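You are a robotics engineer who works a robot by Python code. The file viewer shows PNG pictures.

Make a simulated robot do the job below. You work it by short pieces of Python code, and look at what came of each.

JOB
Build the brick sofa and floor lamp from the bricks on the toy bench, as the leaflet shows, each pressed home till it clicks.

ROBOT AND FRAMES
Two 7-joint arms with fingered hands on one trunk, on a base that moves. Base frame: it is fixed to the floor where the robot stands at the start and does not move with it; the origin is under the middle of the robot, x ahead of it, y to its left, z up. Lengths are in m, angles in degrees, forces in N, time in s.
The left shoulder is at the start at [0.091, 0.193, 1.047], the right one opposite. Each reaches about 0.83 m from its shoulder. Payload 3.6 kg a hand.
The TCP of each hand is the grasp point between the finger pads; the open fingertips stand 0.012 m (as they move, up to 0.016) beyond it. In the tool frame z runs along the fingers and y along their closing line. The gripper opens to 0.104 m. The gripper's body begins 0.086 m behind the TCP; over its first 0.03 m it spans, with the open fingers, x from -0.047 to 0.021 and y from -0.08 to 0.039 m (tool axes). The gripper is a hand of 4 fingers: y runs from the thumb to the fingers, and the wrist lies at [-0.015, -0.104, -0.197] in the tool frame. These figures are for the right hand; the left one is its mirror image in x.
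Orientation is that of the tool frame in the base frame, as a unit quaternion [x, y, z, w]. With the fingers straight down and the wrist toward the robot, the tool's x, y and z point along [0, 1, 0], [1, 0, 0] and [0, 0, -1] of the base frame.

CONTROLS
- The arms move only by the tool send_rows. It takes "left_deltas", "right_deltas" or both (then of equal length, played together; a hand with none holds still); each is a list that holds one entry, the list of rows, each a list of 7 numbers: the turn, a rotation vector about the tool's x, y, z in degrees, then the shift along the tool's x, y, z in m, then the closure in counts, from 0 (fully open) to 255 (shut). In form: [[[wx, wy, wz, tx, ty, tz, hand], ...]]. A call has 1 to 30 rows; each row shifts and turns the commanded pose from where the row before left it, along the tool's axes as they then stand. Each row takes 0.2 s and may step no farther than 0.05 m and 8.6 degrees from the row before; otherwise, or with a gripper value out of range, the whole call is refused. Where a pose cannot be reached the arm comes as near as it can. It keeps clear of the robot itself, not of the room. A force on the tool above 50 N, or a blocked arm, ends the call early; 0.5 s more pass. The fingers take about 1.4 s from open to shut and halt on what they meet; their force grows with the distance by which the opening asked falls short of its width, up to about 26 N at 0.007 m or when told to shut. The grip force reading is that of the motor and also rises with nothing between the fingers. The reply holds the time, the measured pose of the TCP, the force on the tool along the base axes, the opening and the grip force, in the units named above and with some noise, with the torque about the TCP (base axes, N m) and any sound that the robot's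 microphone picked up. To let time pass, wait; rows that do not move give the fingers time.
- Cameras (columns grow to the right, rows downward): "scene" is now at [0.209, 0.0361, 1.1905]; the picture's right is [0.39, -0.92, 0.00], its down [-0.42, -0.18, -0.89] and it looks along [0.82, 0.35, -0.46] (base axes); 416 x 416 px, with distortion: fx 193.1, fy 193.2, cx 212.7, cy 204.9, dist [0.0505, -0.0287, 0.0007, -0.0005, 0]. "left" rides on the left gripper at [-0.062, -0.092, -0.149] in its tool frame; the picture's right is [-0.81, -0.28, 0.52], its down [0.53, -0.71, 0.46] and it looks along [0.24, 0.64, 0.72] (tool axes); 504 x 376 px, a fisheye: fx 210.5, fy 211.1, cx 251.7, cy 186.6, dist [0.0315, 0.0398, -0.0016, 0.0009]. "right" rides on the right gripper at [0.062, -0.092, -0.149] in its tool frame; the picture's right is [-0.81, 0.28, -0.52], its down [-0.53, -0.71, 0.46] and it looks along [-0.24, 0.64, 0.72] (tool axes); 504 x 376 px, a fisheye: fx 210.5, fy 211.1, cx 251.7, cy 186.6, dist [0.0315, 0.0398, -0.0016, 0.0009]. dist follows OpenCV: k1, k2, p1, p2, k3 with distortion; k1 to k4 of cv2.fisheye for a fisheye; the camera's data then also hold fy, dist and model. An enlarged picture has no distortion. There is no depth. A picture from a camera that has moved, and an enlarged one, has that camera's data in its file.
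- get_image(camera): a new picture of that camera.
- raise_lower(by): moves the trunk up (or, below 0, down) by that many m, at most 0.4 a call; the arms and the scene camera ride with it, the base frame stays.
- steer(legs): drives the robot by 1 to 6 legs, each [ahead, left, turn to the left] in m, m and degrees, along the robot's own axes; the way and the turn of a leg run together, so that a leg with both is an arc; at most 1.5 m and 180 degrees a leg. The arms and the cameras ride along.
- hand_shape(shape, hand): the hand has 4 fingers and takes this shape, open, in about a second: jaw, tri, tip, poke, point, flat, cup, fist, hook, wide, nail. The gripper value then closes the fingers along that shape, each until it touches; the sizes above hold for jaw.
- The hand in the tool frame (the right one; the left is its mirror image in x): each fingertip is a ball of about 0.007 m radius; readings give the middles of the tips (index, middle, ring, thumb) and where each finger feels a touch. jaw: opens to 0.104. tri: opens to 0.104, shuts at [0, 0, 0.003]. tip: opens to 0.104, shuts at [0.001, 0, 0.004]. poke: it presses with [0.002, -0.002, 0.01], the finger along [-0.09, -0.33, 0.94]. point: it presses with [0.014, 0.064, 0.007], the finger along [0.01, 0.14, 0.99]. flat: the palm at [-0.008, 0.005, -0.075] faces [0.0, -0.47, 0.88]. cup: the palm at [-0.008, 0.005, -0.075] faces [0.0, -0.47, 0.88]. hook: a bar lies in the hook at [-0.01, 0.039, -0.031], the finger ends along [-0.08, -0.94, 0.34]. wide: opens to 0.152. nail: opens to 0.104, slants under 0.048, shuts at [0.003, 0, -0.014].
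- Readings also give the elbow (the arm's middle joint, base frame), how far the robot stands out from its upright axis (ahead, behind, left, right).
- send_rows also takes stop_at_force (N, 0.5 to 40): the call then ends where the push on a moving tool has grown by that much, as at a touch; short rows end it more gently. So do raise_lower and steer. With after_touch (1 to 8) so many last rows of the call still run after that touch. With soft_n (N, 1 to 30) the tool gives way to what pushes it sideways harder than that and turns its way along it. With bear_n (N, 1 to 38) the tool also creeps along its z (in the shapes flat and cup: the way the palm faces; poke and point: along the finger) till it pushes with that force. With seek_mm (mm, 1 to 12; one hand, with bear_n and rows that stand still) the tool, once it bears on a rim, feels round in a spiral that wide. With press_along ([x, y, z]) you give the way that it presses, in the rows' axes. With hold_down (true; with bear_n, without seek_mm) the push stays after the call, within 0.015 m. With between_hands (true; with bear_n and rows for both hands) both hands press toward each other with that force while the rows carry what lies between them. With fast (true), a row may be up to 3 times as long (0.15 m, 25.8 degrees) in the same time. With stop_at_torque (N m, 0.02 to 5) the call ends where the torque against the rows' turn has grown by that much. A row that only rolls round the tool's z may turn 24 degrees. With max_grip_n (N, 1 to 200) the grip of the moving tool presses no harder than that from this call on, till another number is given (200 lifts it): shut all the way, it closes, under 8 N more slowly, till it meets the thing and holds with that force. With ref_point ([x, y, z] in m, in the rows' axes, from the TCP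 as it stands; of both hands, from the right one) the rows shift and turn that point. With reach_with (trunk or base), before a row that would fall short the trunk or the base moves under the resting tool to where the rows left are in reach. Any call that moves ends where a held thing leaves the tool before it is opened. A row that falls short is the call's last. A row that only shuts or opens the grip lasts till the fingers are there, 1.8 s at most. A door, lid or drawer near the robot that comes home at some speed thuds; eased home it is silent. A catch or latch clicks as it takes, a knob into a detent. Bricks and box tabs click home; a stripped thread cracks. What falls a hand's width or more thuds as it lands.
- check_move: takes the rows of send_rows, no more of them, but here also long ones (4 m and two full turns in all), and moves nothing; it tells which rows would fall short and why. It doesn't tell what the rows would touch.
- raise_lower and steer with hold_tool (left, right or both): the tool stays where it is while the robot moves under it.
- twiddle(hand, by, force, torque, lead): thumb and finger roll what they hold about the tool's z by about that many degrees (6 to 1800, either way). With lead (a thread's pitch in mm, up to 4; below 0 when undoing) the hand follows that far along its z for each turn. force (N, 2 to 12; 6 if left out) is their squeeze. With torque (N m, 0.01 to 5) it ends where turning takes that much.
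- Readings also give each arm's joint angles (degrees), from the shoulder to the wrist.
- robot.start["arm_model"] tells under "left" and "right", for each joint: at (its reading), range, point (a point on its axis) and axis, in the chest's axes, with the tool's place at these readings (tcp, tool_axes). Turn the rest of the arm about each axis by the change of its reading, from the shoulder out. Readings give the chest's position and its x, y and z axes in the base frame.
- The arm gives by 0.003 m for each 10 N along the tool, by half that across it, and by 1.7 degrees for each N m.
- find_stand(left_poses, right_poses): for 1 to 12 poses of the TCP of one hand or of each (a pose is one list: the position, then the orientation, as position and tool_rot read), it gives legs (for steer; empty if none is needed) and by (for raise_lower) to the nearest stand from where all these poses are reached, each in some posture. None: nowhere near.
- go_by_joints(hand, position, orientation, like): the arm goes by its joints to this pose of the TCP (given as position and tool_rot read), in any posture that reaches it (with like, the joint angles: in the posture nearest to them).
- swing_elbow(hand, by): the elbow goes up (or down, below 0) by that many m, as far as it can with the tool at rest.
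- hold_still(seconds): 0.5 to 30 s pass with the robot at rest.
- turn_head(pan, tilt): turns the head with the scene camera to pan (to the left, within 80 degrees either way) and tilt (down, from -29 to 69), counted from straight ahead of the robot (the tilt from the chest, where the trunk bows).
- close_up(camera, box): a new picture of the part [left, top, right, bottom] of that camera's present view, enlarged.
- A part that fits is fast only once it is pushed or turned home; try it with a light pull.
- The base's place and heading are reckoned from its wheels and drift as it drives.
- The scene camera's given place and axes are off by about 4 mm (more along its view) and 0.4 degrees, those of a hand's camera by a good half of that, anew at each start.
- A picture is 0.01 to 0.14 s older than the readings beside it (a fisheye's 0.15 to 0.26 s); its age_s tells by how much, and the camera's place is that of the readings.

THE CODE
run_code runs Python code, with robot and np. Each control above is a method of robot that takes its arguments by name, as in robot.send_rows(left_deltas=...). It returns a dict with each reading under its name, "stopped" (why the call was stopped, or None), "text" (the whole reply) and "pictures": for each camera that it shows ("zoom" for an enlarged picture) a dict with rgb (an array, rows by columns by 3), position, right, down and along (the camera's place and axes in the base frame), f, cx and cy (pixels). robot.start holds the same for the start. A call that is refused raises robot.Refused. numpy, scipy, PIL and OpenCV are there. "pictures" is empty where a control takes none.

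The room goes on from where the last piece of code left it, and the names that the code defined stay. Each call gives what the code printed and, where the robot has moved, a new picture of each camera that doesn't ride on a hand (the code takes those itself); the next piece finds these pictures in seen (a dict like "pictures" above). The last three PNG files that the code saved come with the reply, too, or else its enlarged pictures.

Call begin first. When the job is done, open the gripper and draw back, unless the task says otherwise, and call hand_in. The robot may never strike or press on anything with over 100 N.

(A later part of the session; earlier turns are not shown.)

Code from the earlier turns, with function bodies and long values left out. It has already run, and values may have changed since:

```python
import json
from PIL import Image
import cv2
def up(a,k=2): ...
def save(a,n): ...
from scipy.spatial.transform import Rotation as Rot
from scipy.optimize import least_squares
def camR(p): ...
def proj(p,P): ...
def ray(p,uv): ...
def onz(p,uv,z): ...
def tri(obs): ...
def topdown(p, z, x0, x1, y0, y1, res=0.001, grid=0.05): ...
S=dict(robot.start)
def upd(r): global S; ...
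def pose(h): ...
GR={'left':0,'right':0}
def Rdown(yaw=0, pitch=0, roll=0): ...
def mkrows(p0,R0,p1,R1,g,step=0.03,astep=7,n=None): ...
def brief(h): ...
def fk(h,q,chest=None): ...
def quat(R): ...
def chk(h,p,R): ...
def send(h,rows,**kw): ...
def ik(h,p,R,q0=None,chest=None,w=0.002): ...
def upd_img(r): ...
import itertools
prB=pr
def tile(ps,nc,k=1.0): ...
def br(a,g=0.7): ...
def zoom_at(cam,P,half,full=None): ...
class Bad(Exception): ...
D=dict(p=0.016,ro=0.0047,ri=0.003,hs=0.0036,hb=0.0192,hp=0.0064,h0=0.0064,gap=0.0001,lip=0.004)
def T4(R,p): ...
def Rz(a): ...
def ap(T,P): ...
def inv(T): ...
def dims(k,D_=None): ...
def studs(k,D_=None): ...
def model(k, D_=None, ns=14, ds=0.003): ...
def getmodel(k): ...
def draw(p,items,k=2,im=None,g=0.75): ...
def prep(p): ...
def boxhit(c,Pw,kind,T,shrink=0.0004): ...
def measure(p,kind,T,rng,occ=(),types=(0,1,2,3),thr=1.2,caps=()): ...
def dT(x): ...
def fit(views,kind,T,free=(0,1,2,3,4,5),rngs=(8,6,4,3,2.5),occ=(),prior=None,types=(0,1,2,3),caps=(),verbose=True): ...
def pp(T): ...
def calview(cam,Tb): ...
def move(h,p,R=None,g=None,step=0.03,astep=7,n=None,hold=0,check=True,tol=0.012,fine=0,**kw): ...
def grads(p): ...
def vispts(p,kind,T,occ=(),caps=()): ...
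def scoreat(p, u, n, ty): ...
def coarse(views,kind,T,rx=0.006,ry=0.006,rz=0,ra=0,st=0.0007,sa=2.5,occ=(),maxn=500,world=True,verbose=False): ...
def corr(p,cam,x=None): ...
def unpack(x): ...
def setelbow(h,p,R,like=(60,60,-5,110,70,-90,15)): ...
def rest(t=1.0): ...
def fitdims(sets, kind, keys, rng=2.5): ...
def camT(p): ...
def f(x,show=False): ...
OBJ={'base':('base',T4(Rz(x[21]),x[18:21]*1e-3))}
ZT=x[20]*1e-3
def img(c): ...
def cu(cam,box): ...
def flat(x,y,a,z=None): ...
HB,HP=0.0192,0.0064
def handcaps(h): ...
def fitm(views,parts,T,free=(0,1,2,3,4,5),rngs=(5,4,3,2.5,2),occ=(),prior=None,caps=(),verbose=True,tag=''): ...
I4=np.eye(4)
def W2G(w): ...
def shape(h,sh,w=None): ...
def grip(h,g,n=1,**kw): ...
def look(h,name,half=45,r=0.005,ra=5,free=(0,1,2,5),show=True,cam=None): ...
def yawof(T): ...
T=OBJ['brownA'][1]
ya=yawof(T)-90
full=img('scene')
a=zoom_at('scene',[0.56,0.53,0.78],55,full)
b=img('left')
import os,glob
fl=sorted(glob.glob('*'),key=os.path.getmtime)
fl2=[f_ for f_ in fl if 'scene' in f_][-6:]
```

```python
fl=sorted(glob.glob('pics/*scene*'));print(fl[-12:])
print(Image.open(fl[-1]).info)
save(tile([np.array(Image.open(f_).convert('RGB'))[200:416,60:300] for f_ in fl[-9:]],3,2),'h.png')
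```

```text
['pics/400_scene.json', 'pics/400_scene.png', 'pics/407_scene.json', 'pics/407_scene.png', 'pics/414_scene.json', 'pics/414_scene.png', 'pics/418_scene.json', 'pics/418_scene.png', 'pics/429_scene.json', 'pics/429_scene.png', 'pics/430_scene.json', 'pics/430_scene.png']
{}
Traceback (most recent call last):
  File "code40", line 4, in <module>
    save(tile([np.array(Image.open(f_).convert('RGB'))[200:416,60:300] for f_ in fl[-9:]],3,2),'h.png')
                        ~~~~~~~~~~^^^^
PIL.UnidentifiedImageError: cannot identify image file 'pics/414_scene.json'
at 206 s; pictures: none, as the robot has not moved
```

```python
fl=sorted(glob.glob('pics/*scene*.png'))[-8:];print(fl)
print(open(fl[-1][:-3]+'json').read())
ims=[]
for f_ in fl:
    j=json.load(open(f_[:-3]+'json'));p={k:(np.array(v) if isinstance(v,list) else v) for k,v in j.items()};p['rgb']=np.array(Image.open(f_).convert('RGB'))
    try: ims.append(br(topdown(p,ZT+0.01,0.45,0.75,0.38,0.68,0.0008)))
    except Exception as e: print(e)
save(tile(ims,4,1),'h.png')
```

```text
['pics/338_scene.png', 'pics/393_scene.png', 'pics/400_scene.png', 'pics/407_scene.png', 'pics/414_scene.png', 'pics/418_scene.png', 'pics/429_scene.png', 'pics/430_scene.png']
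{"position": [0.3205, 0.2472, 1.2269], "right": [0.3191, -0.9477, 0.0], "down": [-0.5837, -0.1965, -0.7879], "along": [0.7467, 0.2514, -0.6158], "f": 193.1, "cx": 212.7, "cy": 204.9, "fy": 193.2, "dist": [0.0505, -0.0287, 0.0007, -0.0005, 0], "model": "radial", "age_s": 0.047}
at 206 s; pictures: h.png
```

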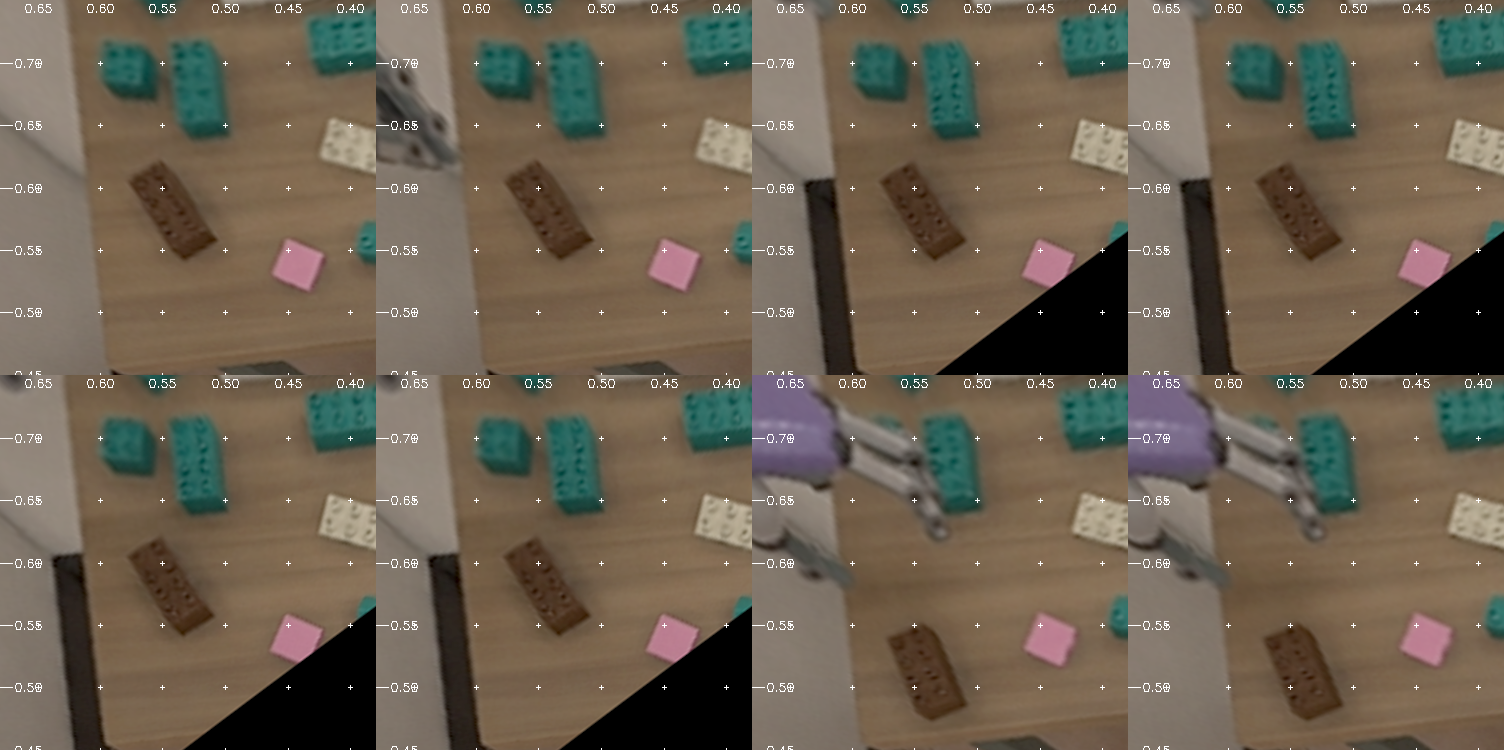

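```python
OBJ['brownA']=('b24',flat(0.508,0.545,20))
v=look('left','brownA',28,r=0.008,ra=8,free=(0,1,5),cam='scene')
T=OBJ['brownA'][1];ya=yawof(T)-90
move('left',T[:3,3]+[0,0,0.06],Rdown(ya),fine=1,step=0.01,astep=3);rest();brief('left');print(S['left_joint angles'],S['left_elbow'])
v=look('left','brownA',55)
```

```text
coarse 0.76 2.5 [-2.4 -1.6 -0. ]
  brownA n [276] med 0.14 inl 0.99 dx [ 0.05  0.31 -0.11]
brownA p [506.2 543.  759.9] yaw 22.39 tilt [0. 0.]
left p [0.5069 0.5429 0.819 ] yaw -67.7 z [-0.001 -0.004 -1.   ] F [0.3, 0.1, 0.4] w 0.0606 gf 0.0 t 210.1 stop: None
[87.7, 83.8, -68.0, 111.0, 114.0, -56.6, -59.4] [0.2106, 0.7187, 1.0719]
coarse 0.58 0.0 [-0.8 -0.8 -0. ]
  brownA n [238] med 0.34 inl 0.94 dx [-0.34  0.41  0.12 -0.04]
brownA p [505.3 542.2 760.1] yaw 22.36 tilt [0. 0.]
at 210 s; pictures: scene, look.png
```

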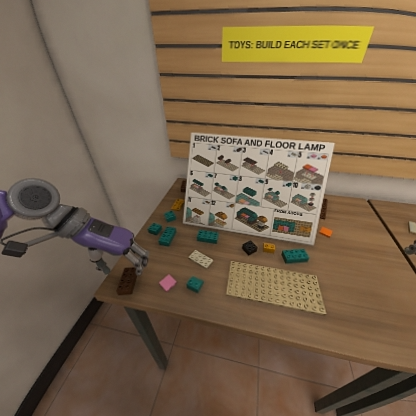

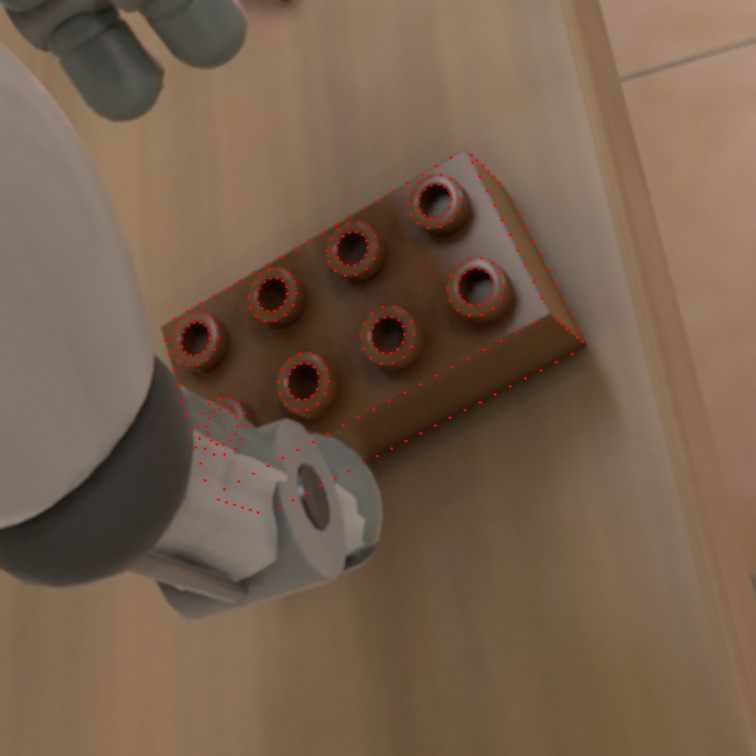

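```python
def toolT(h): p,R=pose(h);return T4(R,p)
def camtool(h):
    # tool pose from the camera's 4-digit axes (finer than the quaternion reading)
    return toolT(h)
HELD={}
def inhand(h,name,half=45,r=0.004,verbose=True,extra=()):
    k=OBJ[name][0];T=toolT(h)@HELD[h][1];v=zoom_at(h,ap(T,[0,0,0.01]),half)
    if r: T=coarse([v],k,T,r,r,0.002,5,st=0.0008,verbose=verbose)
    T=fitm([v]+list(extra),[(k,I4)],T,caps=handcaps(h),tag=name,verbose=verbose,rngs=(6,5,4,3,2.5,2));HELD[h]=(name,inv(toolT(h))@T);OBJ[name]=(k,T)
    if verbose: print(name,pp(T),'in tool',(HELD[h][1][:3,3]*1000).round(1))
    save(draw(v,[(k,T)],1.5),'look.png');return v
T=OBJ['brownA'][1];R=Rdown(yawof(T)-90)
move('left',T[:3,3]+[0,0,0.035],R,g=W2G(0.05),step=0.008,fine=1)
r=move('left',T[:3,3]+[0,0,0.0175],R,step=0.005,stop_at_force=5);brief('left')
move('left',T[:3,3]+[0,0,0.0175],R,fine=1);brief('left')
HELD['left']=('brownA',inv(toolT('left'))@T)
r=grip('left',255,max_grip_n=15);rest(0.5);print(r['text'])
move('left',pose('left')[0]+[0,0,0.03],step=0.008);rest();brief('left');print(S['left_fingertips'])
v=inhand('left','brownA',55)
```

```text
left p [0.5038 0.5411 0.7787] yaw -67.9 z [-0.001 -0.006 -1.   ] F [-0.6, 0.0, -0.5] w 0.0498 gf 0.1 t 213.2 stop: None
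left p [0.504  0.5418 0.7788] yaw -67.3 z [-0.003  0.005 -1.   ] F [0.0, -0.1, -0.4] w 0.0498 gf 0.0 t 214.7 stop: None
clock: 216.4
left_position: [0.504, 0.542, 0.7787]
left_tool_rot: [0.98, 0.197, -0.002, -0.002]
left_contact_force: [0.4, -0.1, 0.2]
left_mean force: [-0.08, -0.12, -0.04]
left_wrist_torque: [-0.01, -0.02, 0.03]
left_grip_width: 0.0274
left_grasp_force: 15.3
left_shape: tri
left_fingertips: [[-0.0096, 0.0195, 0.004], [0.0096, 0.0192, 0.0038], [0.0248, -0.0067, -0.0599], [0.0004, -0.0205, 0.0031]]
left_touch: [[-0.0089, 0.0149, 0.0043], [0.0091, 0.0147, 0.0027], -, [0.0007, -0.0159, 0.0035]]
left_joint angles: [83.3, 81.9, -69.8, 109.2, 111.8, -51.7, -61.5]
left_elbow: [0.213, 0.7173, 1.0628]
right_position: [0.621, -0.0501, 0.921]
right_tool_rot: [0.608, 0.794, 0.004, 0.0]
right_contact_force: [0.2, 0.2, 1.0]
right_mean force: [0.0, 0.13, -0.12]
right_wrist_torque: [0.02, 0.0, 0.04]
right_grip_width: 0.1038
right_grasp_force: 0.0
right_shape: jaw
right_fingertips: [[0.0058, 0.0581, 0.0033], [-0.0108, 0.0584, 0.0038], [-0.0277, 0.0592, 0.0003], [-0.0004, -0.0588, 0.0022]]
right_joint angles: [74.6, 87.8, -37.0, 128.1, 71.4, -63.1, 35.3]
right_elbow: [0.2996, -0.2809, 1.0922]
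left joints allow a turn about the tool's z of: [150.0, -180.0]
trunk travel left (down, up): [-0.329, 0.207]
robot x, y, heading: [0.1262, 0.2096, 6.5]
stands out: [0.539, 0.278, 0.562, 0.571]
chest position: [0.1915, 0.2134, 1.1094]
chest axes: [[0.8359, 0.096, -0.5405], [-0.1141, 0.9935, 0.0], [0.5369, 0.0616, 0.8414]]
head pan, tilt: [12.1, 38.0]
left p [0.5047 0.5426 0.8072] yaw -67.3 z [-0.005  0.003 -1.   ] F [0.3, 0.4, -0.1] w 0.0262 gf 14.6 t 219.2 stop: None
[[-0.0089, 0.019, 0.0044], [0.0094, 0.0199, 0.0035], [0.0253, -0.0033, -0.0662], [0.0005, -0.0217, 0.0034]]
coarse 0.48 0.0 [-0.8 -0.8 -1.6]
  brownA n [157] med 0.22 inl 0.97 dx [-0.08  0.6   0.8   1.33 -0.16 -0.29]
brownA p [505.2 542.4 787.7] yaw 22.07 tilt [ 0.44 -1.16] in tool [ 0.5  0.5 19.5]
at 219 s; pictures: scene, look.png
```

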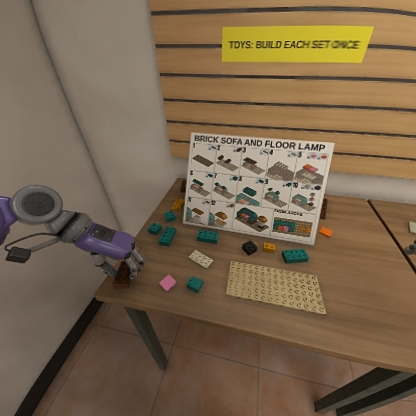

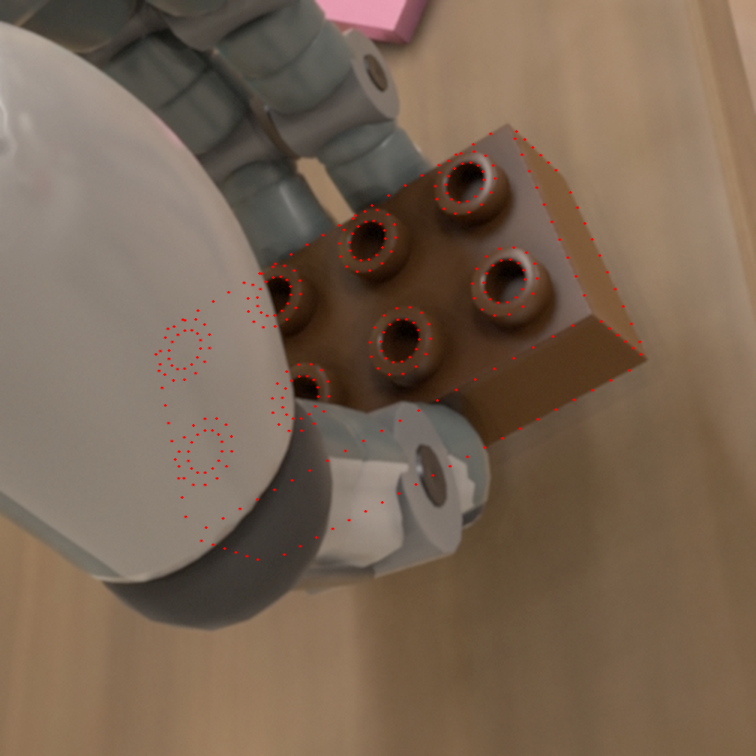

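```python
def cell(c0,c1,r0,r1,z,a=0): return T4(Rz(a),[((c0+c1)/2-6.5)*0.016,((r0+r1)/2-2.5)*0.016,z])
Z1=0.0063;Z2=Z1+HB;Z3=Z2+HP
TG={'brownA':cell(0,1,1,4,Z1,90),'brownB':cell(6,7,1,4,Z1,90),'bplateA':cell(0,7,3,4,Z2),'bplateB':cell(0,7,1,2,Z2),'cream':cell(2,5,1,2,Z3),
'orange':cell(2,3,1,2,Z3+HP),'pink':cell(4,5,1,2,Z3+HP),'tealA':cell(0,3,3,4,Z3),'tealC':cell(4,7,3,4,Z3),'teal2A':cell(0,1,1,2,Z3),'teal2B':cell(6,7,1,2,Z3),
'tealB':cell(2,5,3,4,Z3+HB),'tslopeA':cell(0,1,3,4,Z3+HB,180),'tslopeB':cell(6,7,3,4,Z3+HB,0),'black':cell(11,12,2,3,Z1),'whiteA':cell(11,12,2,3,Z1+HB),'whiteB':cell(11,12,2,3,Z1+2*HB),
'yplate':cell(10,13,2,3,Z1+3*HB),'yslopeA':cell(10,11,2,3,Z1+3*HB+HP,180),'yslopeB':cell(12,13,2,3,Z1+3*HB+HP,0)}
BUILT=[]
def parts(): return [('base',I4)]+[(OBJ[n][0],TG[n]) for n in BUILT]
def recam(p,Tfit,Tref):
    M=Tref@inv(Tfit);q=dict(p);q['position']=ap(M,p['position'])
    for a in('right','down','along'): q[a]=M[:3,:3]@p[a]
    return q
def coarsem(views,prts,T,r=0.003,st=0.0006,occ=(),ra=0,sa=1.0):
    G=np.array(list(itertools.product(np.arange(-r,r+1e-6,st),np.arange(-r,r+1e-6,st),[0])));best=(-1e9,None)
    for a in np.arange(-ra,ra+1e-6,sa):
        Ta=T@T4(Rz(a),np.zeros(3));sc=0;N=0
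        for p in views:
            Pw=[];us=[];ns=[];ts=[]
            for j,(k,Tl) in enumerate(prts):
                P,u,n,ty=vispts(p,k,Ta@Tl,list(occ)+[(k2,Ta@T2) for j2,(k2,T2) in enumerate(prts) if j2!=j]);Pw.append(ap(Ta@Tl,P));us.append(u);ns.append(n);ts.append(ty)
            Pw,u,n,ty=[np.concatenate(a_) for a_ in(Pw,us,ns,ts)];H,W=p['rgb'].shape[:2]
            k=np.where((u[:,0]>0)&(u[:,0]<W)&(u[:,1]>0)&(u[:,1]<H))[0]
            if len(k)==0: continue
            if len(k)>700: k=np.random.default_rng(0).choice(k,700,replace=False)
            J=np.stack([(proj(p,Pw[k]+T[:3,i]*1e-3)-u[k])/1e-3 for i in range(3)],0)
            sc=sc+scoreat(p,u[k][None]+np.einsum('gi,inj->gnj',G,J),n[k],ty[k]);N+=len(k)
        j=np.argmax(sc)
        if sc[j]/N>best[0]: best=(sc[j]/N,T@T4(Rz(a),G[j]))
    return best[1]
def allcaps(): return handcaps('left')+handcaps('right')
def rel(name,cams_,T0,tgt=None,r=0.003,rb=0.003,verbose=True,free=(0,1,2,3,4,5),ra=0):
    # pose of a brick against the build, each camera registered on the build first
    Tb=OBJ['base'][1];k=OBJ[name][0];Tt=Tb@(TG[name] if tgt is None else tgt);vs=[];ims=[];caps=allcaps();Tref=None;main=[]
    for cam in cams_:
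        full=img(cam);dist=np.linalg.norm(full['position']-Tt[:3,3]);hf=float(np.clip(full['f']*0.048/dist,22,60))
        if k=='p28': hf*=1.5
        v=zoom_at(cam,ap(T0,[0,0,0.005]),hf,full);v2=zoom_at(cam,0.5*(Tt[:3,3]+Tb[:3,3]),min(full['f']*0.1/dist,90),full)
        Tf=coarsem([v2],parts(),Tb,rb,occ=[(k,T0)],ra=ra)
        Tf=fitm([v,v2],parts(),Tf,occ=[(k,T0)],caps=caps,prior=[0,0,0.5,10,10,0],tag=cam,verbose=verbose,rngs=(4,3,2.5,2))
        if Tref is None: Tref=Tf
        vs.append(recam(v,Tf,Tref))
    OBJ['base']=('base',Tref);occ=[(k2,Tref@T2) for k2,T2 in parts()[1:]]
    T=coarse(vs,k,T0,r,r,0.002,2.5,st=0.0007,occ=occ) if r else T0
    T=fitm(vs,[(k,I4)],T,free=free,occ=occ,caps=caps,tag=name,verbose=verbose,rngs=(6,5,4,3,2.5,2));OBJ[name]=(k,T)
    E=inv(Tref@(TG[name] if tgt is None else tgt))@T;Eb=inv(Tref)@T;off=(Eb[:3,3]-(TG[name] if tgt is None else tgt)[:3,3])*1e3
    print(name,'off(col,row,up) mm',off.round(2),'yaw %.2f'%((yawof(E)+45)%90-45),'tilt',np.degrees(Eb[:2,2]).round(2),'| base',pp(Tref))
    save(tile([draw(v,[(k,T)]+([('base',Tref)] if not BUILT else [(OBJ[BUILT[-1]][0],Tref@TG[BUILT[-1]])]),756/v['rgb'].shape[0]) for v in vs],len(vs)),'rel.png')
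    return T,off
def symtarget(name,T,tgt=None):
    Tt=OBJ['base'][1]@(TG[name] if tgt is None else tgt);k=OBJ[name][0]
    c=[Tt@T4(Rz(a),np.zeros(3)) for a in({'slope':[0],'b22':[0,90,180,270],'tile':[0,90,180,270]}.get(k,[0,180]))]
    return max(c,key=lambda M:M[:3,0]@T[:3,0])
def tooltarget(h,Tobj,up_=0): 
    M=Tobj@inv(HELD[h][1]);return M[:3,3]+[0,0,up_],M[:3,:3]
move('left',pose('left')[0]+[0,0,0.04],step=0.01)
Tt=symtarget('brownA',OBJ['brownA'][1]);p,R=tooltarget('left',Tt,0.06)
move('left',p,R,step=0.02,astep=4);print(S['left_joint angles'])
p,R=tooltarget('left',Tt,0.014);move('left',p,R,step=0.008,fine=1);rest();brief('left');print(S['left_joint angles'])
T,off=rel('brownA',['left','scene'],toolT('left')@HELD['left'][1])
```

```text
[102.8, 40.4, -74.3, 103.4, 94.8, -62.6, -31.6]
left p [0.6023 0.2914 0.7995] yaw -82.1 z [ 0.001 -0.016 -1.   ] F [0.0, -0.4, 0.2] w 0.0254 gf 14.9 t 227.2 stop: None
[99.0, 39.6, -76.9, 100.6, 92.9, -58.6, -35.7]
  left n [127, 1099] med 0.43 inl 0.75 dx [-1.71 -0.36  1.38 -0.02 -0.02 -0.05]
  scene n [236, 992] med 0.13 inl 1.00 dx [-0.46 -0.35  0.07  0.05  0.01  0.01]
  brownA n [159, 243] med 0.36 inl 0.87 dx [-0.08  0.29  1.2  -0.87 -0.25  0.51]
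brownA off(col,row,up) mm [-1.75  1.2  15.68] yaw 0.10 tilt [-0.8  -0.43] | base p [613.8 194.5 761.3] yaw -82.34 tilt [0.02 0.02]
at 227 s; pictures: scene, rel.png
```

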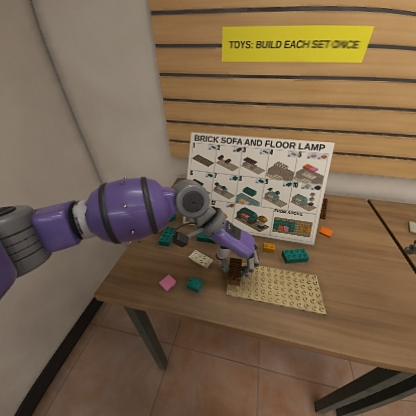

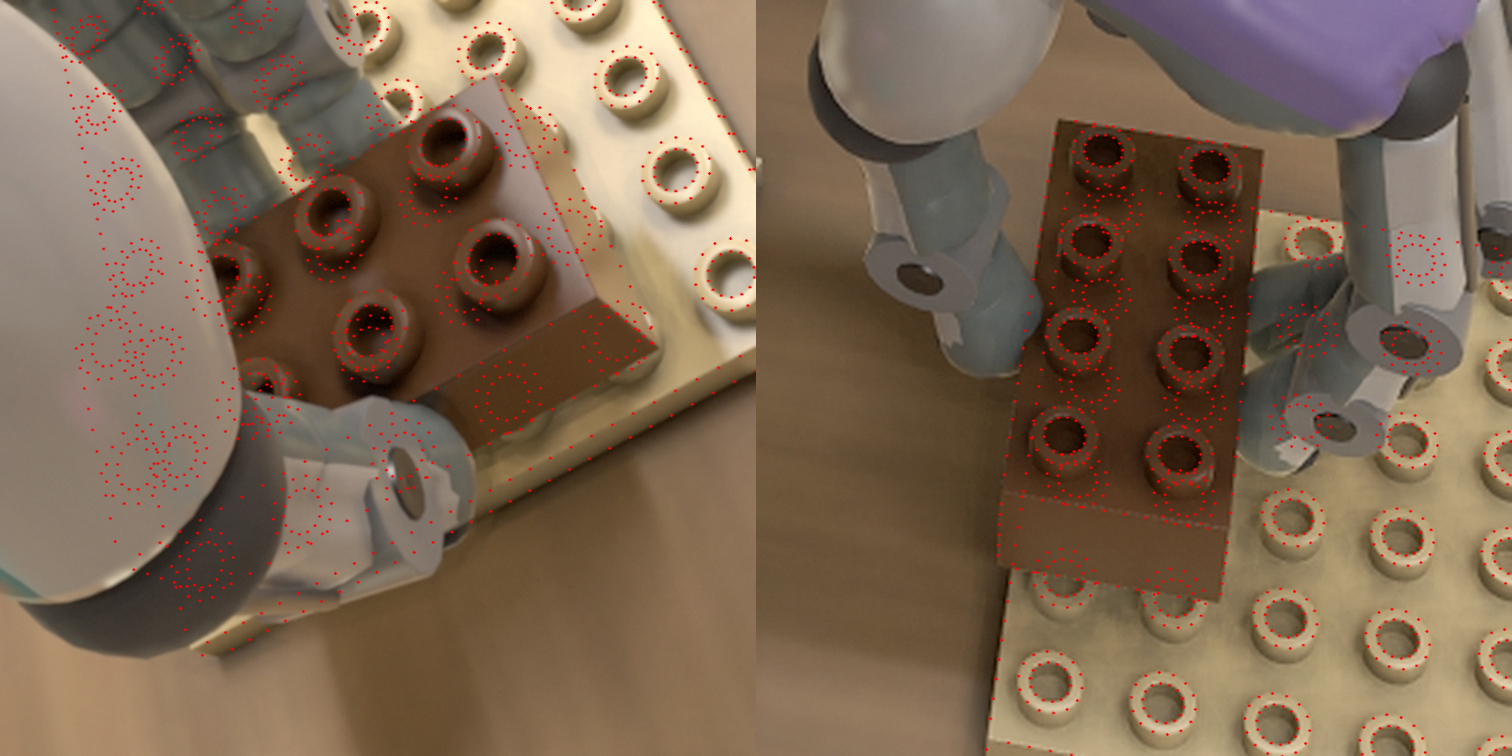

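```python
def draw(p,items,k=2,im=None,g=0.75,occ=(),caps=()):
    im=br(up(p['rgb'],k),g) if im is None else im
    for j,(kind,T) in enumerate(items):
        P,u,n,ty=vispts(p,kind,T,[it for j2,it in enumerate(items) if j2!=j]+list(occ))
        for q in u[ty!=2]:
            if np.abs(q).max()<3000: cv2.circle(im,(int(((q[0]+.5)*k-.5)*16),int(((q[1]+.5)*k-.5)*16)),14,(255,0,0) if j==0 else (0,80,255),-1,cv2.LINE_AA,4)
    return im
def nudge(h,dp,dR=None,n=1,hold=2,g=None,**kw):
    p0,R0=pose(h);R1=R0 if dR is None else dR@R0;g=GR[h] if g is None else g
    return send(h,mkrows(p0,R0,p0+np.array(dp),R1,g,n=n)+[[0,0,0,0,0,0,int(g)]]*hold,**kw)
def correct(h,name,T,up_,tgt=None,gain=1.0):
    HELD[h]=(name,inv(toolT(h))@T);p,R=tooltarget(h,symtarget(name,T,tgt),up_);p0,R0=pose(h)
    nudge(h,(p-p0)*gain,R@R0.T,n=max(1,int(np.linalg.norm(p-p0)/0.004)));rest(0.8)
    print('  asked',((p-p0)*1e3).round(2),'got',((pose(h)[0]-p0)*1e3).round(2),'rot asked',np.degrees(Rot.from_matrix(R@R0.T).as_rotvec()).round(2),'got',np.degrees(Rot.from_matrix(pose(h)[1]@R0.T).as_rotvec()).round(2))
for i in range(3):
    correct('left','brownA',T,0.008)
    T,off=rel('brownA',['left','scene'],toolT('left')@HELD['left'][1],r=0.002,rb=0.002,verbose=False)
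```

```text
asked [-0.81 -2.11 -7.69] got [ 1.  -2.6 -5.3] rot asked [ 0.73  0.53 -0.09] got [ 0.74  0.85 -0.12]
brownA off(col,row,up) mm [-0.24  1.35  8.52] yaw 0.06 tilt [0.19 0.19] | base p [614.9 194.3 760.3] yaw -82.36 tilt [ 0.04 -0.01]
  asked [-1.38 -0.36 -0.51] got [-3.2  0.1 -0.7] rot asked [-0.17 -0.21 -0.06] got [0. 0. 0.]
brownA off(col,row,up) mm [-0.8  -0.24  7.99] yaw 0.02 tilt [0.13 0.22] | base p [614.6 193.9 761.2] yaw -82.26 tilt [ 0.08 -0.03]
  asked [ 0.25 -0.73  0.01] got [ 1.6 -0.8 -0.6] rot asked [-0.1  -0.24 -0.02] got [-0.42 -0.6   0.  ]
brownA off(col,row,up) mm [1.49 0.49 7.96] yaw 0.00 tilt [-0.45 -0.33] | base p [612.2 194.1 761. ] yaw -82.29 tilt [ 0.05 -0.03]
at 232 s; pictures: scene, rel.png
```

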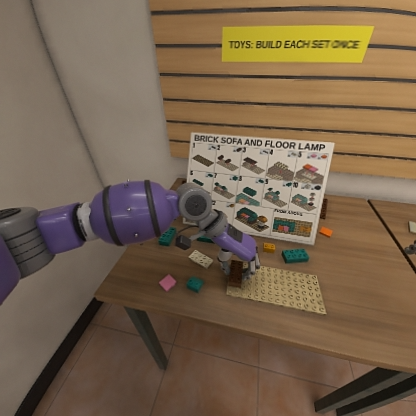

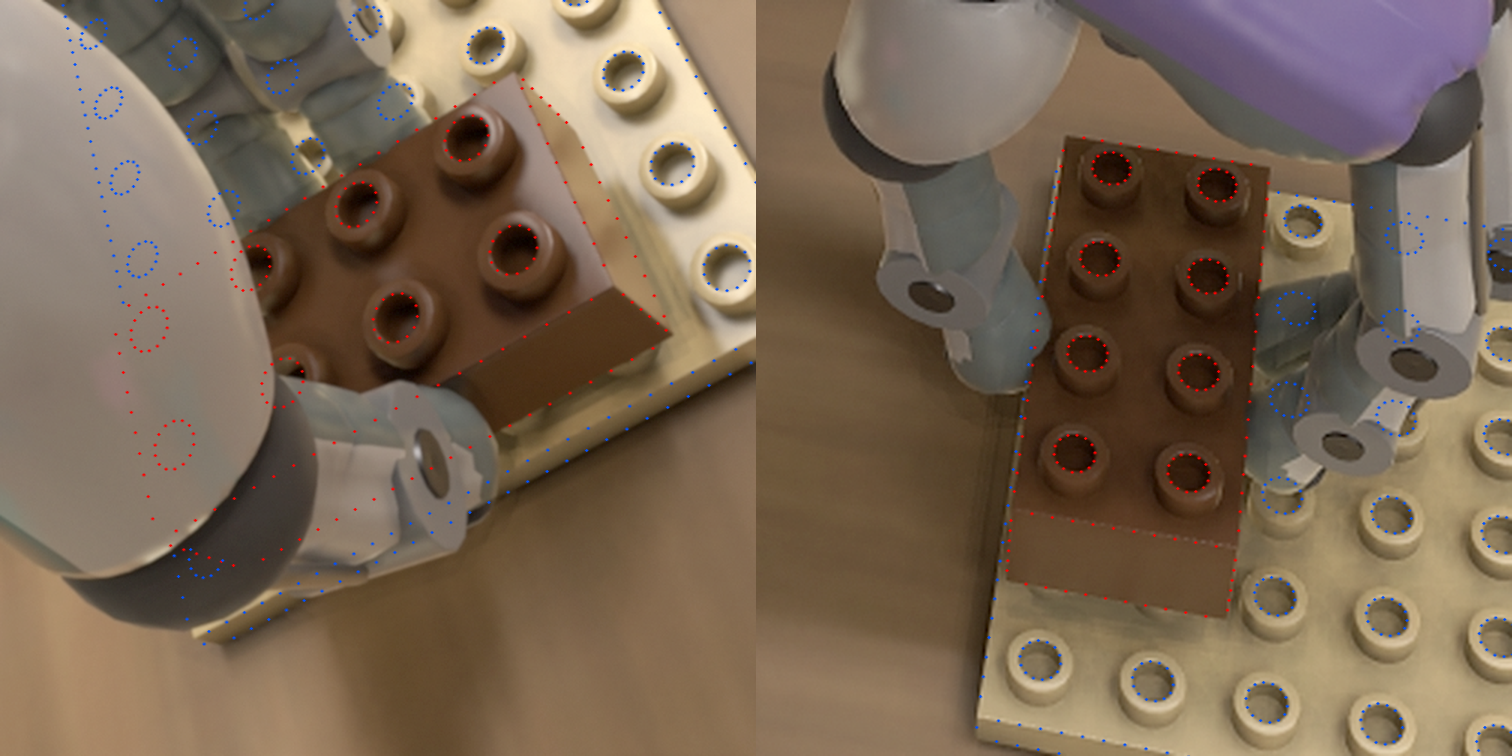

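```python
def sounds(r): return [l for l in r['text'].split('\n') if not any(l.startswith(s) for s in('clock','left_','right_','trunk','robot x','stands','chest','head','left joints','right joints'))]
correct('left','brownA',T,0.007,gain=0.6)
T,off=rel('brownA',['left','scene'],toolT('left')@HELD['left'][1],r=0.002,rb=0.003,verbose=False)
HELD['left']=('brownA',inv(toolT('left'))@T)
r=nudge('left',[0,0,-0.008],n=8,hold=0,stop_at_force=3);print(sounds(r));brief('left');rest(0.8);print(S['left_mean force'],S['left_wrist_torque'],S['left_touch'])
T,off=rel('brownA',['left','scene'],toolT('left')@HELD['left'][1],r=0.003,rb=0.003,verbose=False)
```

```text
asked [-0.57  1.29 -0.97] got [-1.8 -0.5 -1.6] rot asked [ 0.4   0.38 -0.  ] got [0.42 0.6  0.11]
brownA off(col,row,up) mm [ 0.41 -1.08  6.88] yaw 0.01 tilt [0.23 0.31] | base p [615.  194.4 761.1] yaw -82.32 tilt [0.05 0.  ]
["stopped in row 6 (left hand): the force on the tool changed by as much as was asked; the commanded pose now lies on the row's line, as far along as the tool got"]
left p [0.6004 0.289  0.7883] yaw -82.1 z [-0.014 -0.003 -1.   ] F [0.6, 0.1, 1.5] w 0.0255 gf 15.1 t 235.1 stop: stopped in row 6 (left hand): the force on the tool changed by as much as was asked; the commanded pose now lies on the row's line, as far along as the tool got
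[-0.06, 0.07, 0.52] [0.01, 0.01, -0.01] [[-0.0086, 0.0139, 0.004], [0.0074, 0.014, 0.0031], None, [-0.0013, -0.0165, 0.0025]]
brownA off(col,row,up) mm [-0.1   0.15  3.45] yaw -0.08 tilt [ 0.23 -0.29] | base p [612.9 195.3 760.5] yaw -82.11 tilt [ 0.04 -0.01]
at 236 s; pictures: scene, rel.png
```

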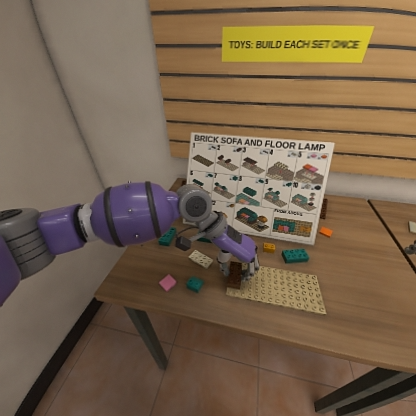

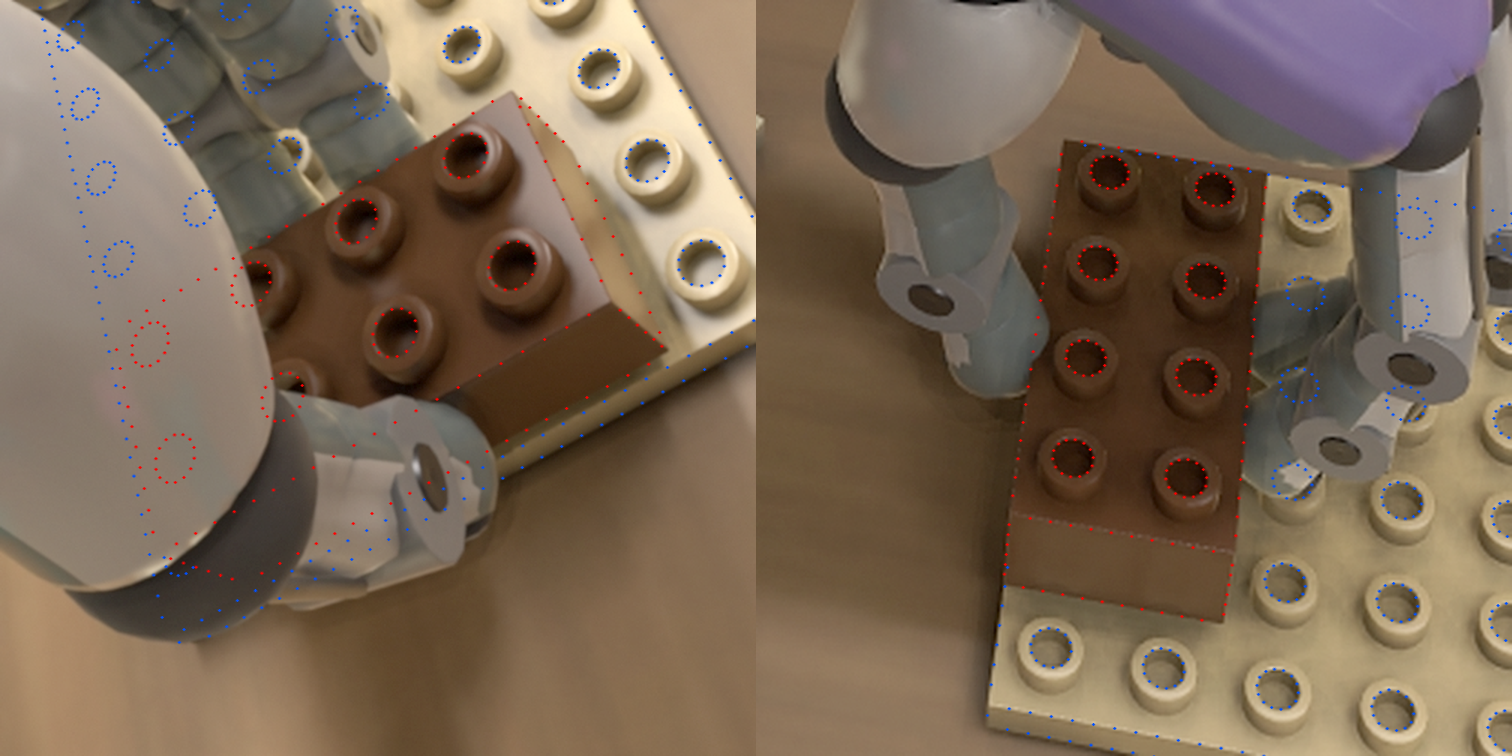

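```python
grip('left',255,max_grip_n=200,n=2);brief('left')
for F in(10,18,26):
    r=send('left',[[0,0,0,0,0,0,255]]*8,bear_n=F);print(F,sounds(r));brief('left');print(S.get('left_mean force'),S['left_touch'],[k for k in r if 'sound' in k or 'hear' in k])
    rest(0.6);print(S.get('left_mean force'))
    T,off=rel('brownA',['left','scene'],OBJ['brownA'][1],r=0.002,rb=0.003,verbose=False)
    if off[2]<0.8: break
```

```text
left p [0.6    0.2893 0.7882] yaw -82.1 z [-0.014 -0.003 -1.   ] F [0.3, 0.3, 1.8] w 0.0222 gf 25.8 t 237.2 stop: None
10 []
left p [0.6009 0.2886 0.7871] yaw -82.0 z [-0.012 -0.005 -1.   ] F [-1.1, 1.3, 8.4] w 0.0225 gf 25.9 t 239.0 stop: None
[-0.47, 2.06, 8.16] [[-0.0084, 0.014, 0.0035], [0.0084, 0.0137, 0.0026], None, [-0.0015, -0.0175, 0.0028]] []
[-0.77, 1.92, 9.57]
brownA off(col,row,up) mm [-0.14  0.05  3.2 ] yaw -0.03 tilt [ 0.46 -0.24] | base p [614.6 193.7 760.2] yaw -81.48 tilt [ 0.06 -0.14]
18 []
left p [0.6005 0.2879 0.7856] yaw -82.0 z [-0.008 -0.005 -1.   ] F [-3.3, 3.5, 17.4] w 0.0233 gf 25.9 t 241.5 stop: None
[-1.2, 2.07, 15.94] [[-0.0099, 0.0146, 0.0034], [0.0082, 0.015, 0.0034], None, [-0.0014, -0.0186, 0.0032]] []
[-2.36, 2.9, 17.57]
brownA off(col,row,up) mm [-0.16  0.17  1.86] yaw -0.10 tilt [ 0.22 -2.32] | base p [614.5 193.8 760.8] yaw -81.53 tilt [-0.06 -0.06]
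26 ['heard: click']
left p [0.6017 0.2879 0.7816] yaw -82.0 z [-0.007 -0.009 -1.   ] F [-0.5, 4.4, 26.8] w 0.0239 gf 26.4 t 243.9 stop: None
[-0.93, 2.7, 23.39] [[-0.0095, 0.012, 0.0033], [0.0074, 0.0119, 0.0035], None, [0.0002, -0.018, 0.0023]] ['heard']
[-1.18, 3.37, 26.51]
brownA off(col,row,up) mm [-0.08  0.07 -0.02] yaw -0.07 tilt [ 0.09 -0.06] | base p [615.4 194.3 759.7] yaw -81.53 tilt [-0.04 -0.04]
at 245 s; pictures: scene, rel.png
```

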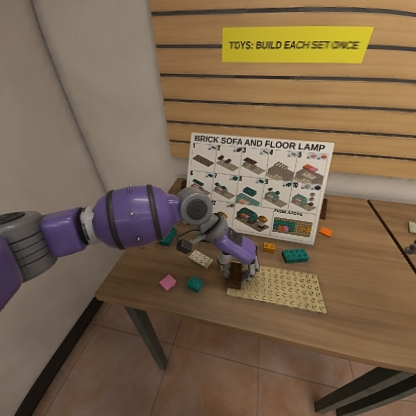

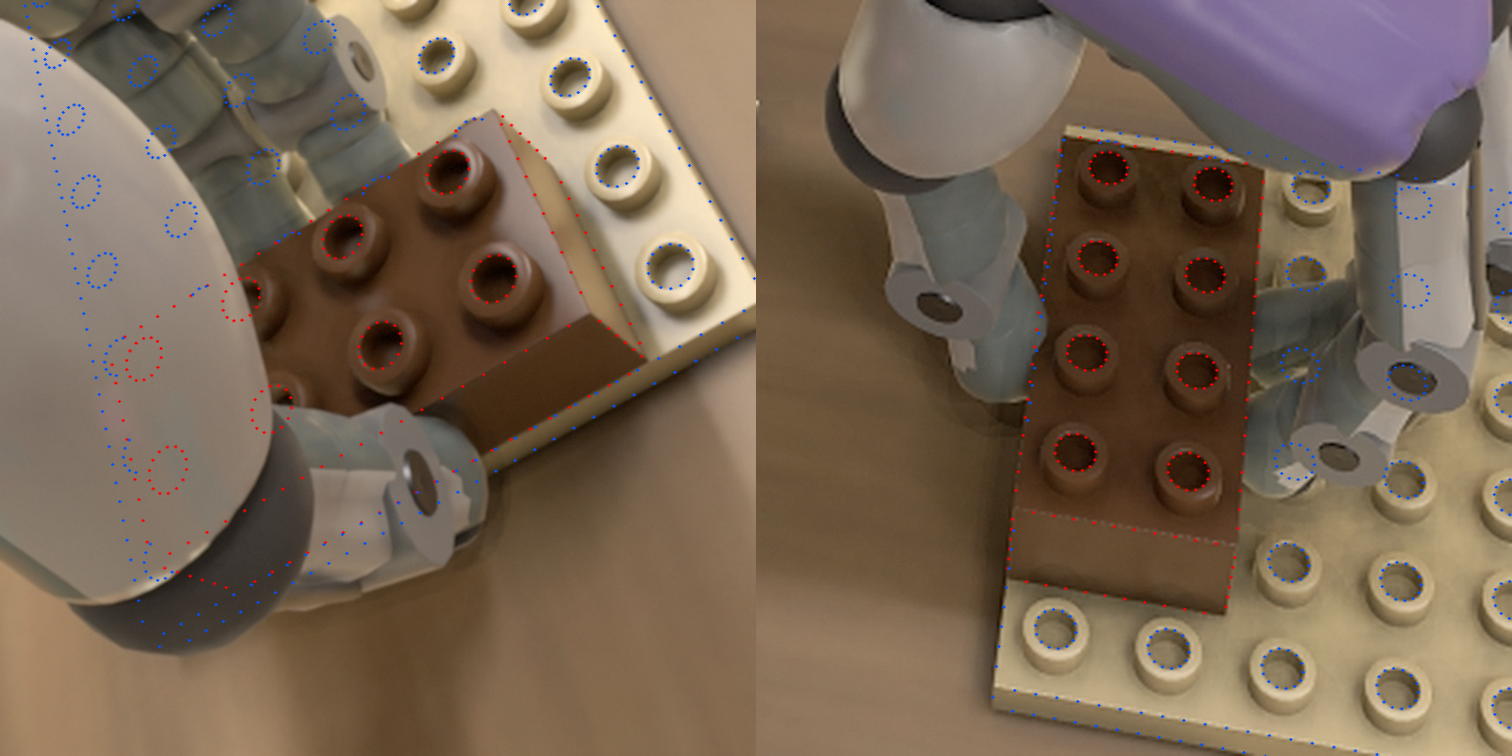

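```python
r=send('left',[[0,0,0,0,0,0,255]]*10,bear_n=2);rest(0.5);print(S['left_mean force']);brief('left')
grip('left',W2G(0.045));rest(0.5);brief('left')
move('left',pose('left')[0]+[0,0,0.03],step=0.008,tol=0.02);move('left',pose('left')[0]+[0,0.02,0.05],step=0.015);rest();brief('left')
T,off=rel('brownA',['scene','left'],OBJ['brownA'][1],r=0.002,rb=0.003,verbose=True)
BUILT.append('brownA')
```

```text
[0.14, -0.49, 2.31]
left p [0.5996 0.2883 0.7834] yaw -82.0 z [-0.014 -0.005 -1.   ] F [0.4, -0.5, 2.2] w 0.0234 gf 25.6 t 247.2 stop: None
left p [0.5998 0.2869 0.7836] yaw -82.1 z [-0.014 -0.003 -1.   ] F [0.0, -0.3, 1.0] w 0.0458 gf 0.1 t 249.2 stop: None
left p [0.5998 0.3082 0.8649] yaw -82.1 z [-0.014 -0.003 -1.   ] F [0.0, 0.3, -0.4] w 0.0458 gf 0.1 t 252.7 stop: None
  scene n [405, 1121] med 0.18 inl 0.99 dx [ 0.16  0.12 -0.54  0.16 -0.06 -0.59]
  left n [360, 1239] med 0.45 inl 0.84 dx [-1.66 -0.36  1.44 -0.2  -0.1  -0.6 ]
  brownA n [257, 244] med 0.26 inl 0.89 dx [ 0.3  -0.08 -0.36  0.13 -0.01 -0.57]
brownA off(col,row,up) mm [-0.15 -0.11  0.26] yaw -0.06 tilt [0.28 0.08] | base p [615.  194.1 759.2] yaw -82.11 tilt [-0.21 -0.  ]
at 253 s; pictures: scene, rel.png
```

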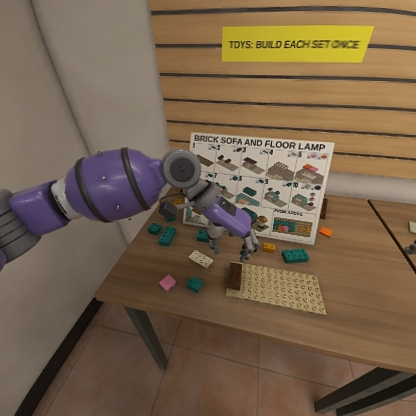

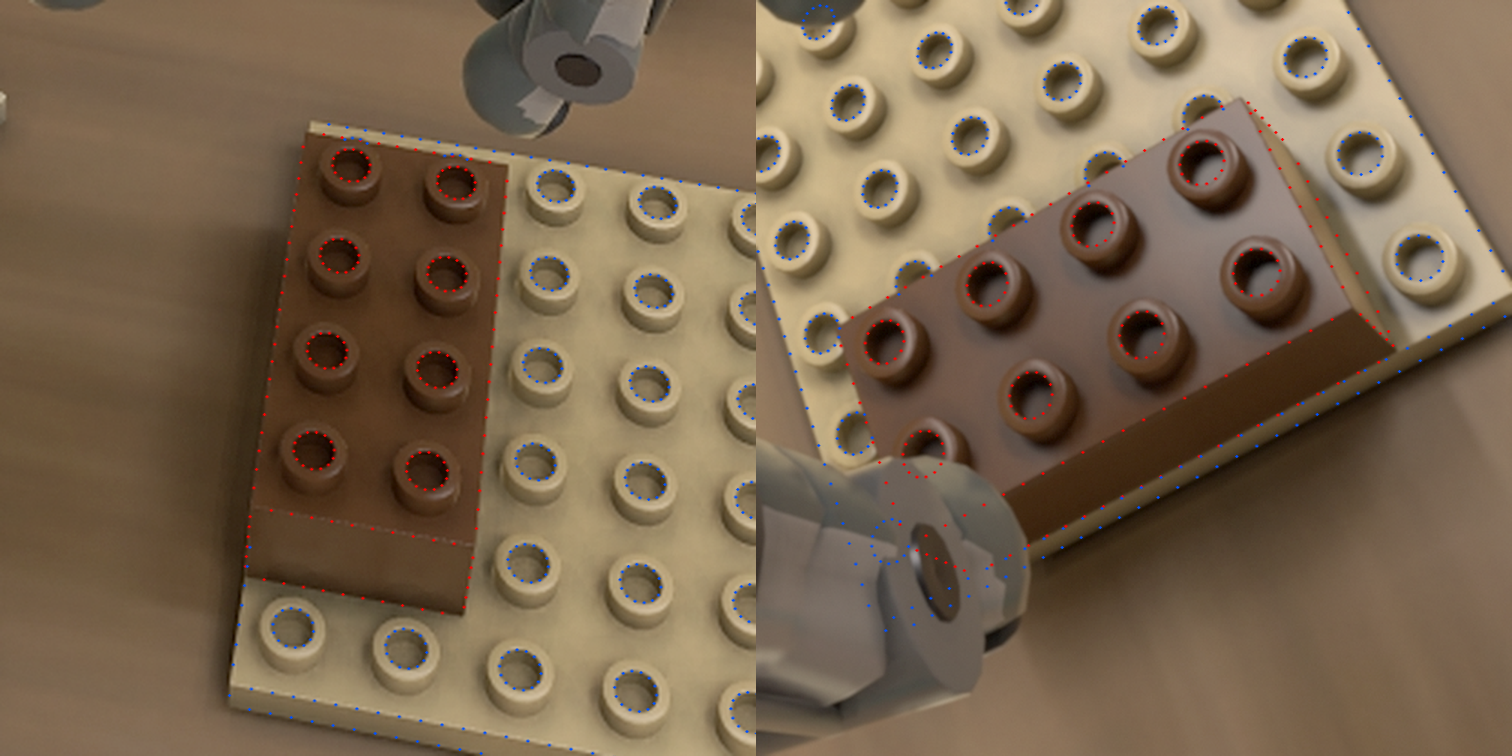

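```python
move('left',[0.55,0.55,0.98],Rdown(-30),step=0.02,astep=5);upd(robot.turn_head(pan=5,tilt=20));rest()
full=img('scene');ZC=[zoom_at('scene',P,25,full) for P in([0.88,0.51,1.03],[0.92,0.1,1.03],[0.745,0.5,0.765],[0.785,0.09,0.765])]
save(br(tile(ZC,4,1)),'h.png')
pB=corr(prB,'right')
for u in[(152,324),(379,354),(360,288),(218,263)]: print(u,onz(pB,np.array(u)/2,ZT+0.002))
```

```text
(152, 324) [0.7883 0.0918 0.7619]
(379, 354) [0.9772 0.1087 0.7619]
(360, 288) [0.9604 0.1902 0.7619]
(218, 263) [0.8223 0.1747 0.7619]
at 258 s; pictures: scene, h.png
```

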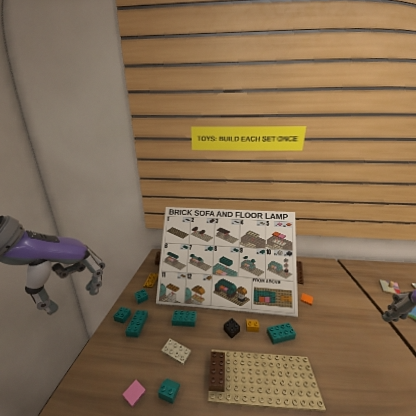

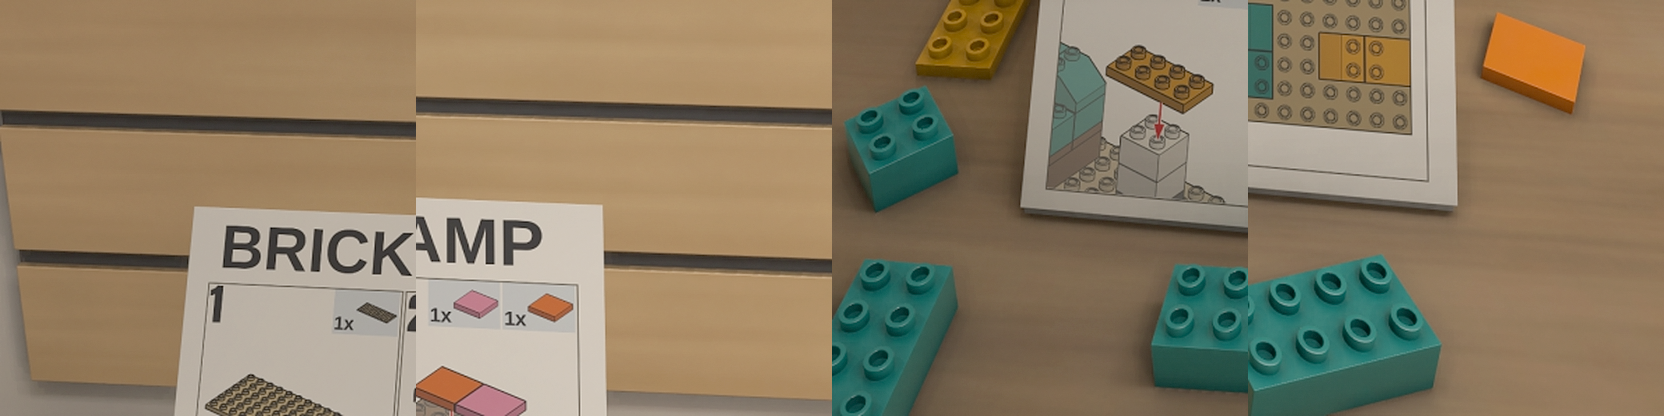

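```python
BL=onz(ZC[2],(1021-832,207),ZT+0.004);BR=onz(ZC[3],(1457-1248,206),ZT+0.004);e=(BL-BR)/np.linalg.norm(BL-BR);print(BL,BR,np.linalg.norm(BL-BR),np.degrees(np.arctan2(-e[0],e[1])))
def onplane(p,uv,P0,n): v=ray(p,uv);return p['position']+v*((P0-p['position'])@n)/(v@n)
TL=onplane(ZC[0],(194,206),BL,e);print(TL)
print(tri([(ZC[1],(602-416,205)),(pB,(507/2,48/2))]))
print('wedge top',onplane(pB,(380/2,130/2),np.array([0.9604,0.1902,0.76]),e))
for uv in[(30,380),(2,115)]: print('panel',ray(ZC[0],uv),ZC[0]['position'])
move('right',[0.55,-0.1,1.0],Rdown(15))
move('left',[0.55,0.6,1.05],Rdown(-10))
r=upd(robot.steer(legs=[[0.17,0.2,0]]));print(r['stopped'],S['robot x, y, heading'],S['chest position']);brief('left');brief('right');print(S['left_joint angles'])
```

```text
[0.7452 0.5077 0.7639] [0.787  0.0893 0.7639] 0.42055006542369705 5.699131305764227
[0.8944 0.5226 1.0245]
(array([0.9366, 0.1043, 1.0228]), [array([-0.5112,  3.2869]), array([ 0.9733, -0.6891])])
wedge top [0.9125 0.1854 0.9204]
panel [ 0.7609  0.4872 -0.4286] [0.3283 0.2441 1.256 ]
panel [ 0.8095  0.5142 -0.2834] [0.3283 0.2441 1.256 ]
stopped in leg 1: the robot was blocked (the scanner: something stands in the base's way); the commanded pose is now the measured one [0.2574, 0.4107, 7.2] [0.3251, 0.4173, 1.1082]
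left p [0.6783 0.8076 1.0513] yaw -9.6 z [ 0.006  0.002 -1.   ] F [-1.0, 0.3, 0.2] w 0.046 gf 0.2 t 266.9 stop: stopped in leg 1: the robot was blocked (the scanner: something stands in the base's way); the commanded pose is now the measured one
right p [0.6879 0.1064 1.0005] yaw 15.7 z [-0.001  0.006 -1.   ] F [-0.3, 0.0, 1.1] w 0.1038 gf 0.1 t 266.9 stop: stopped in leg 1: the robot was blocked (the scanner: something stands in the base's way); the commanded pose is now the measured one
[115.4, 83.7, -52.7, 113.9, 92.4, -81.7, 14.3]
at 267 s; pictures: scene
```

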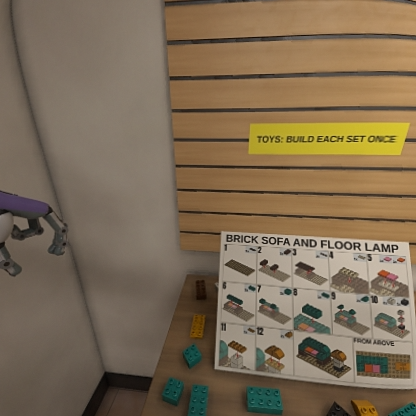

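```python
def ikc(h,p,R,q0=None):
    q,e1,e2=ik(h,np.array(p,float),R,q0);return q.round(0),round(e1,4),round(e2,2),fk(h,q)[2][3].round(3)
for p,R in[([0.6,0.75,0.9],Rdown(-80,-10)),([0.6,0.72,0.88],Rdown(-90,-20)),([0.62,0.72,0.88],Rdown(-100,-25))]:
    print(chk('left',p,R).split('\n')[0],ikc('left',p,R))
```

```text
every row is in reach (array([ 99.,  91., -70., 111., 134., -71., -77.]), np.float64(0.0), np.float64(0.01), array([0.304, 0.924, 1.097]))
every row is in reach (array([ 87.,  85., -64., 105., 142., -74., -90.]), np.float64(0.0), np.float64(0.01), array([0.332, 0.923, 1.075]))
every row is in reach (array([ 75.,  71., -45.,  93., 138., -91., -91.]), np.float64(0.0), np.float64(0.01), array([0.377, 0.909, 1.023]))
at 267 s; pictures: scene
```

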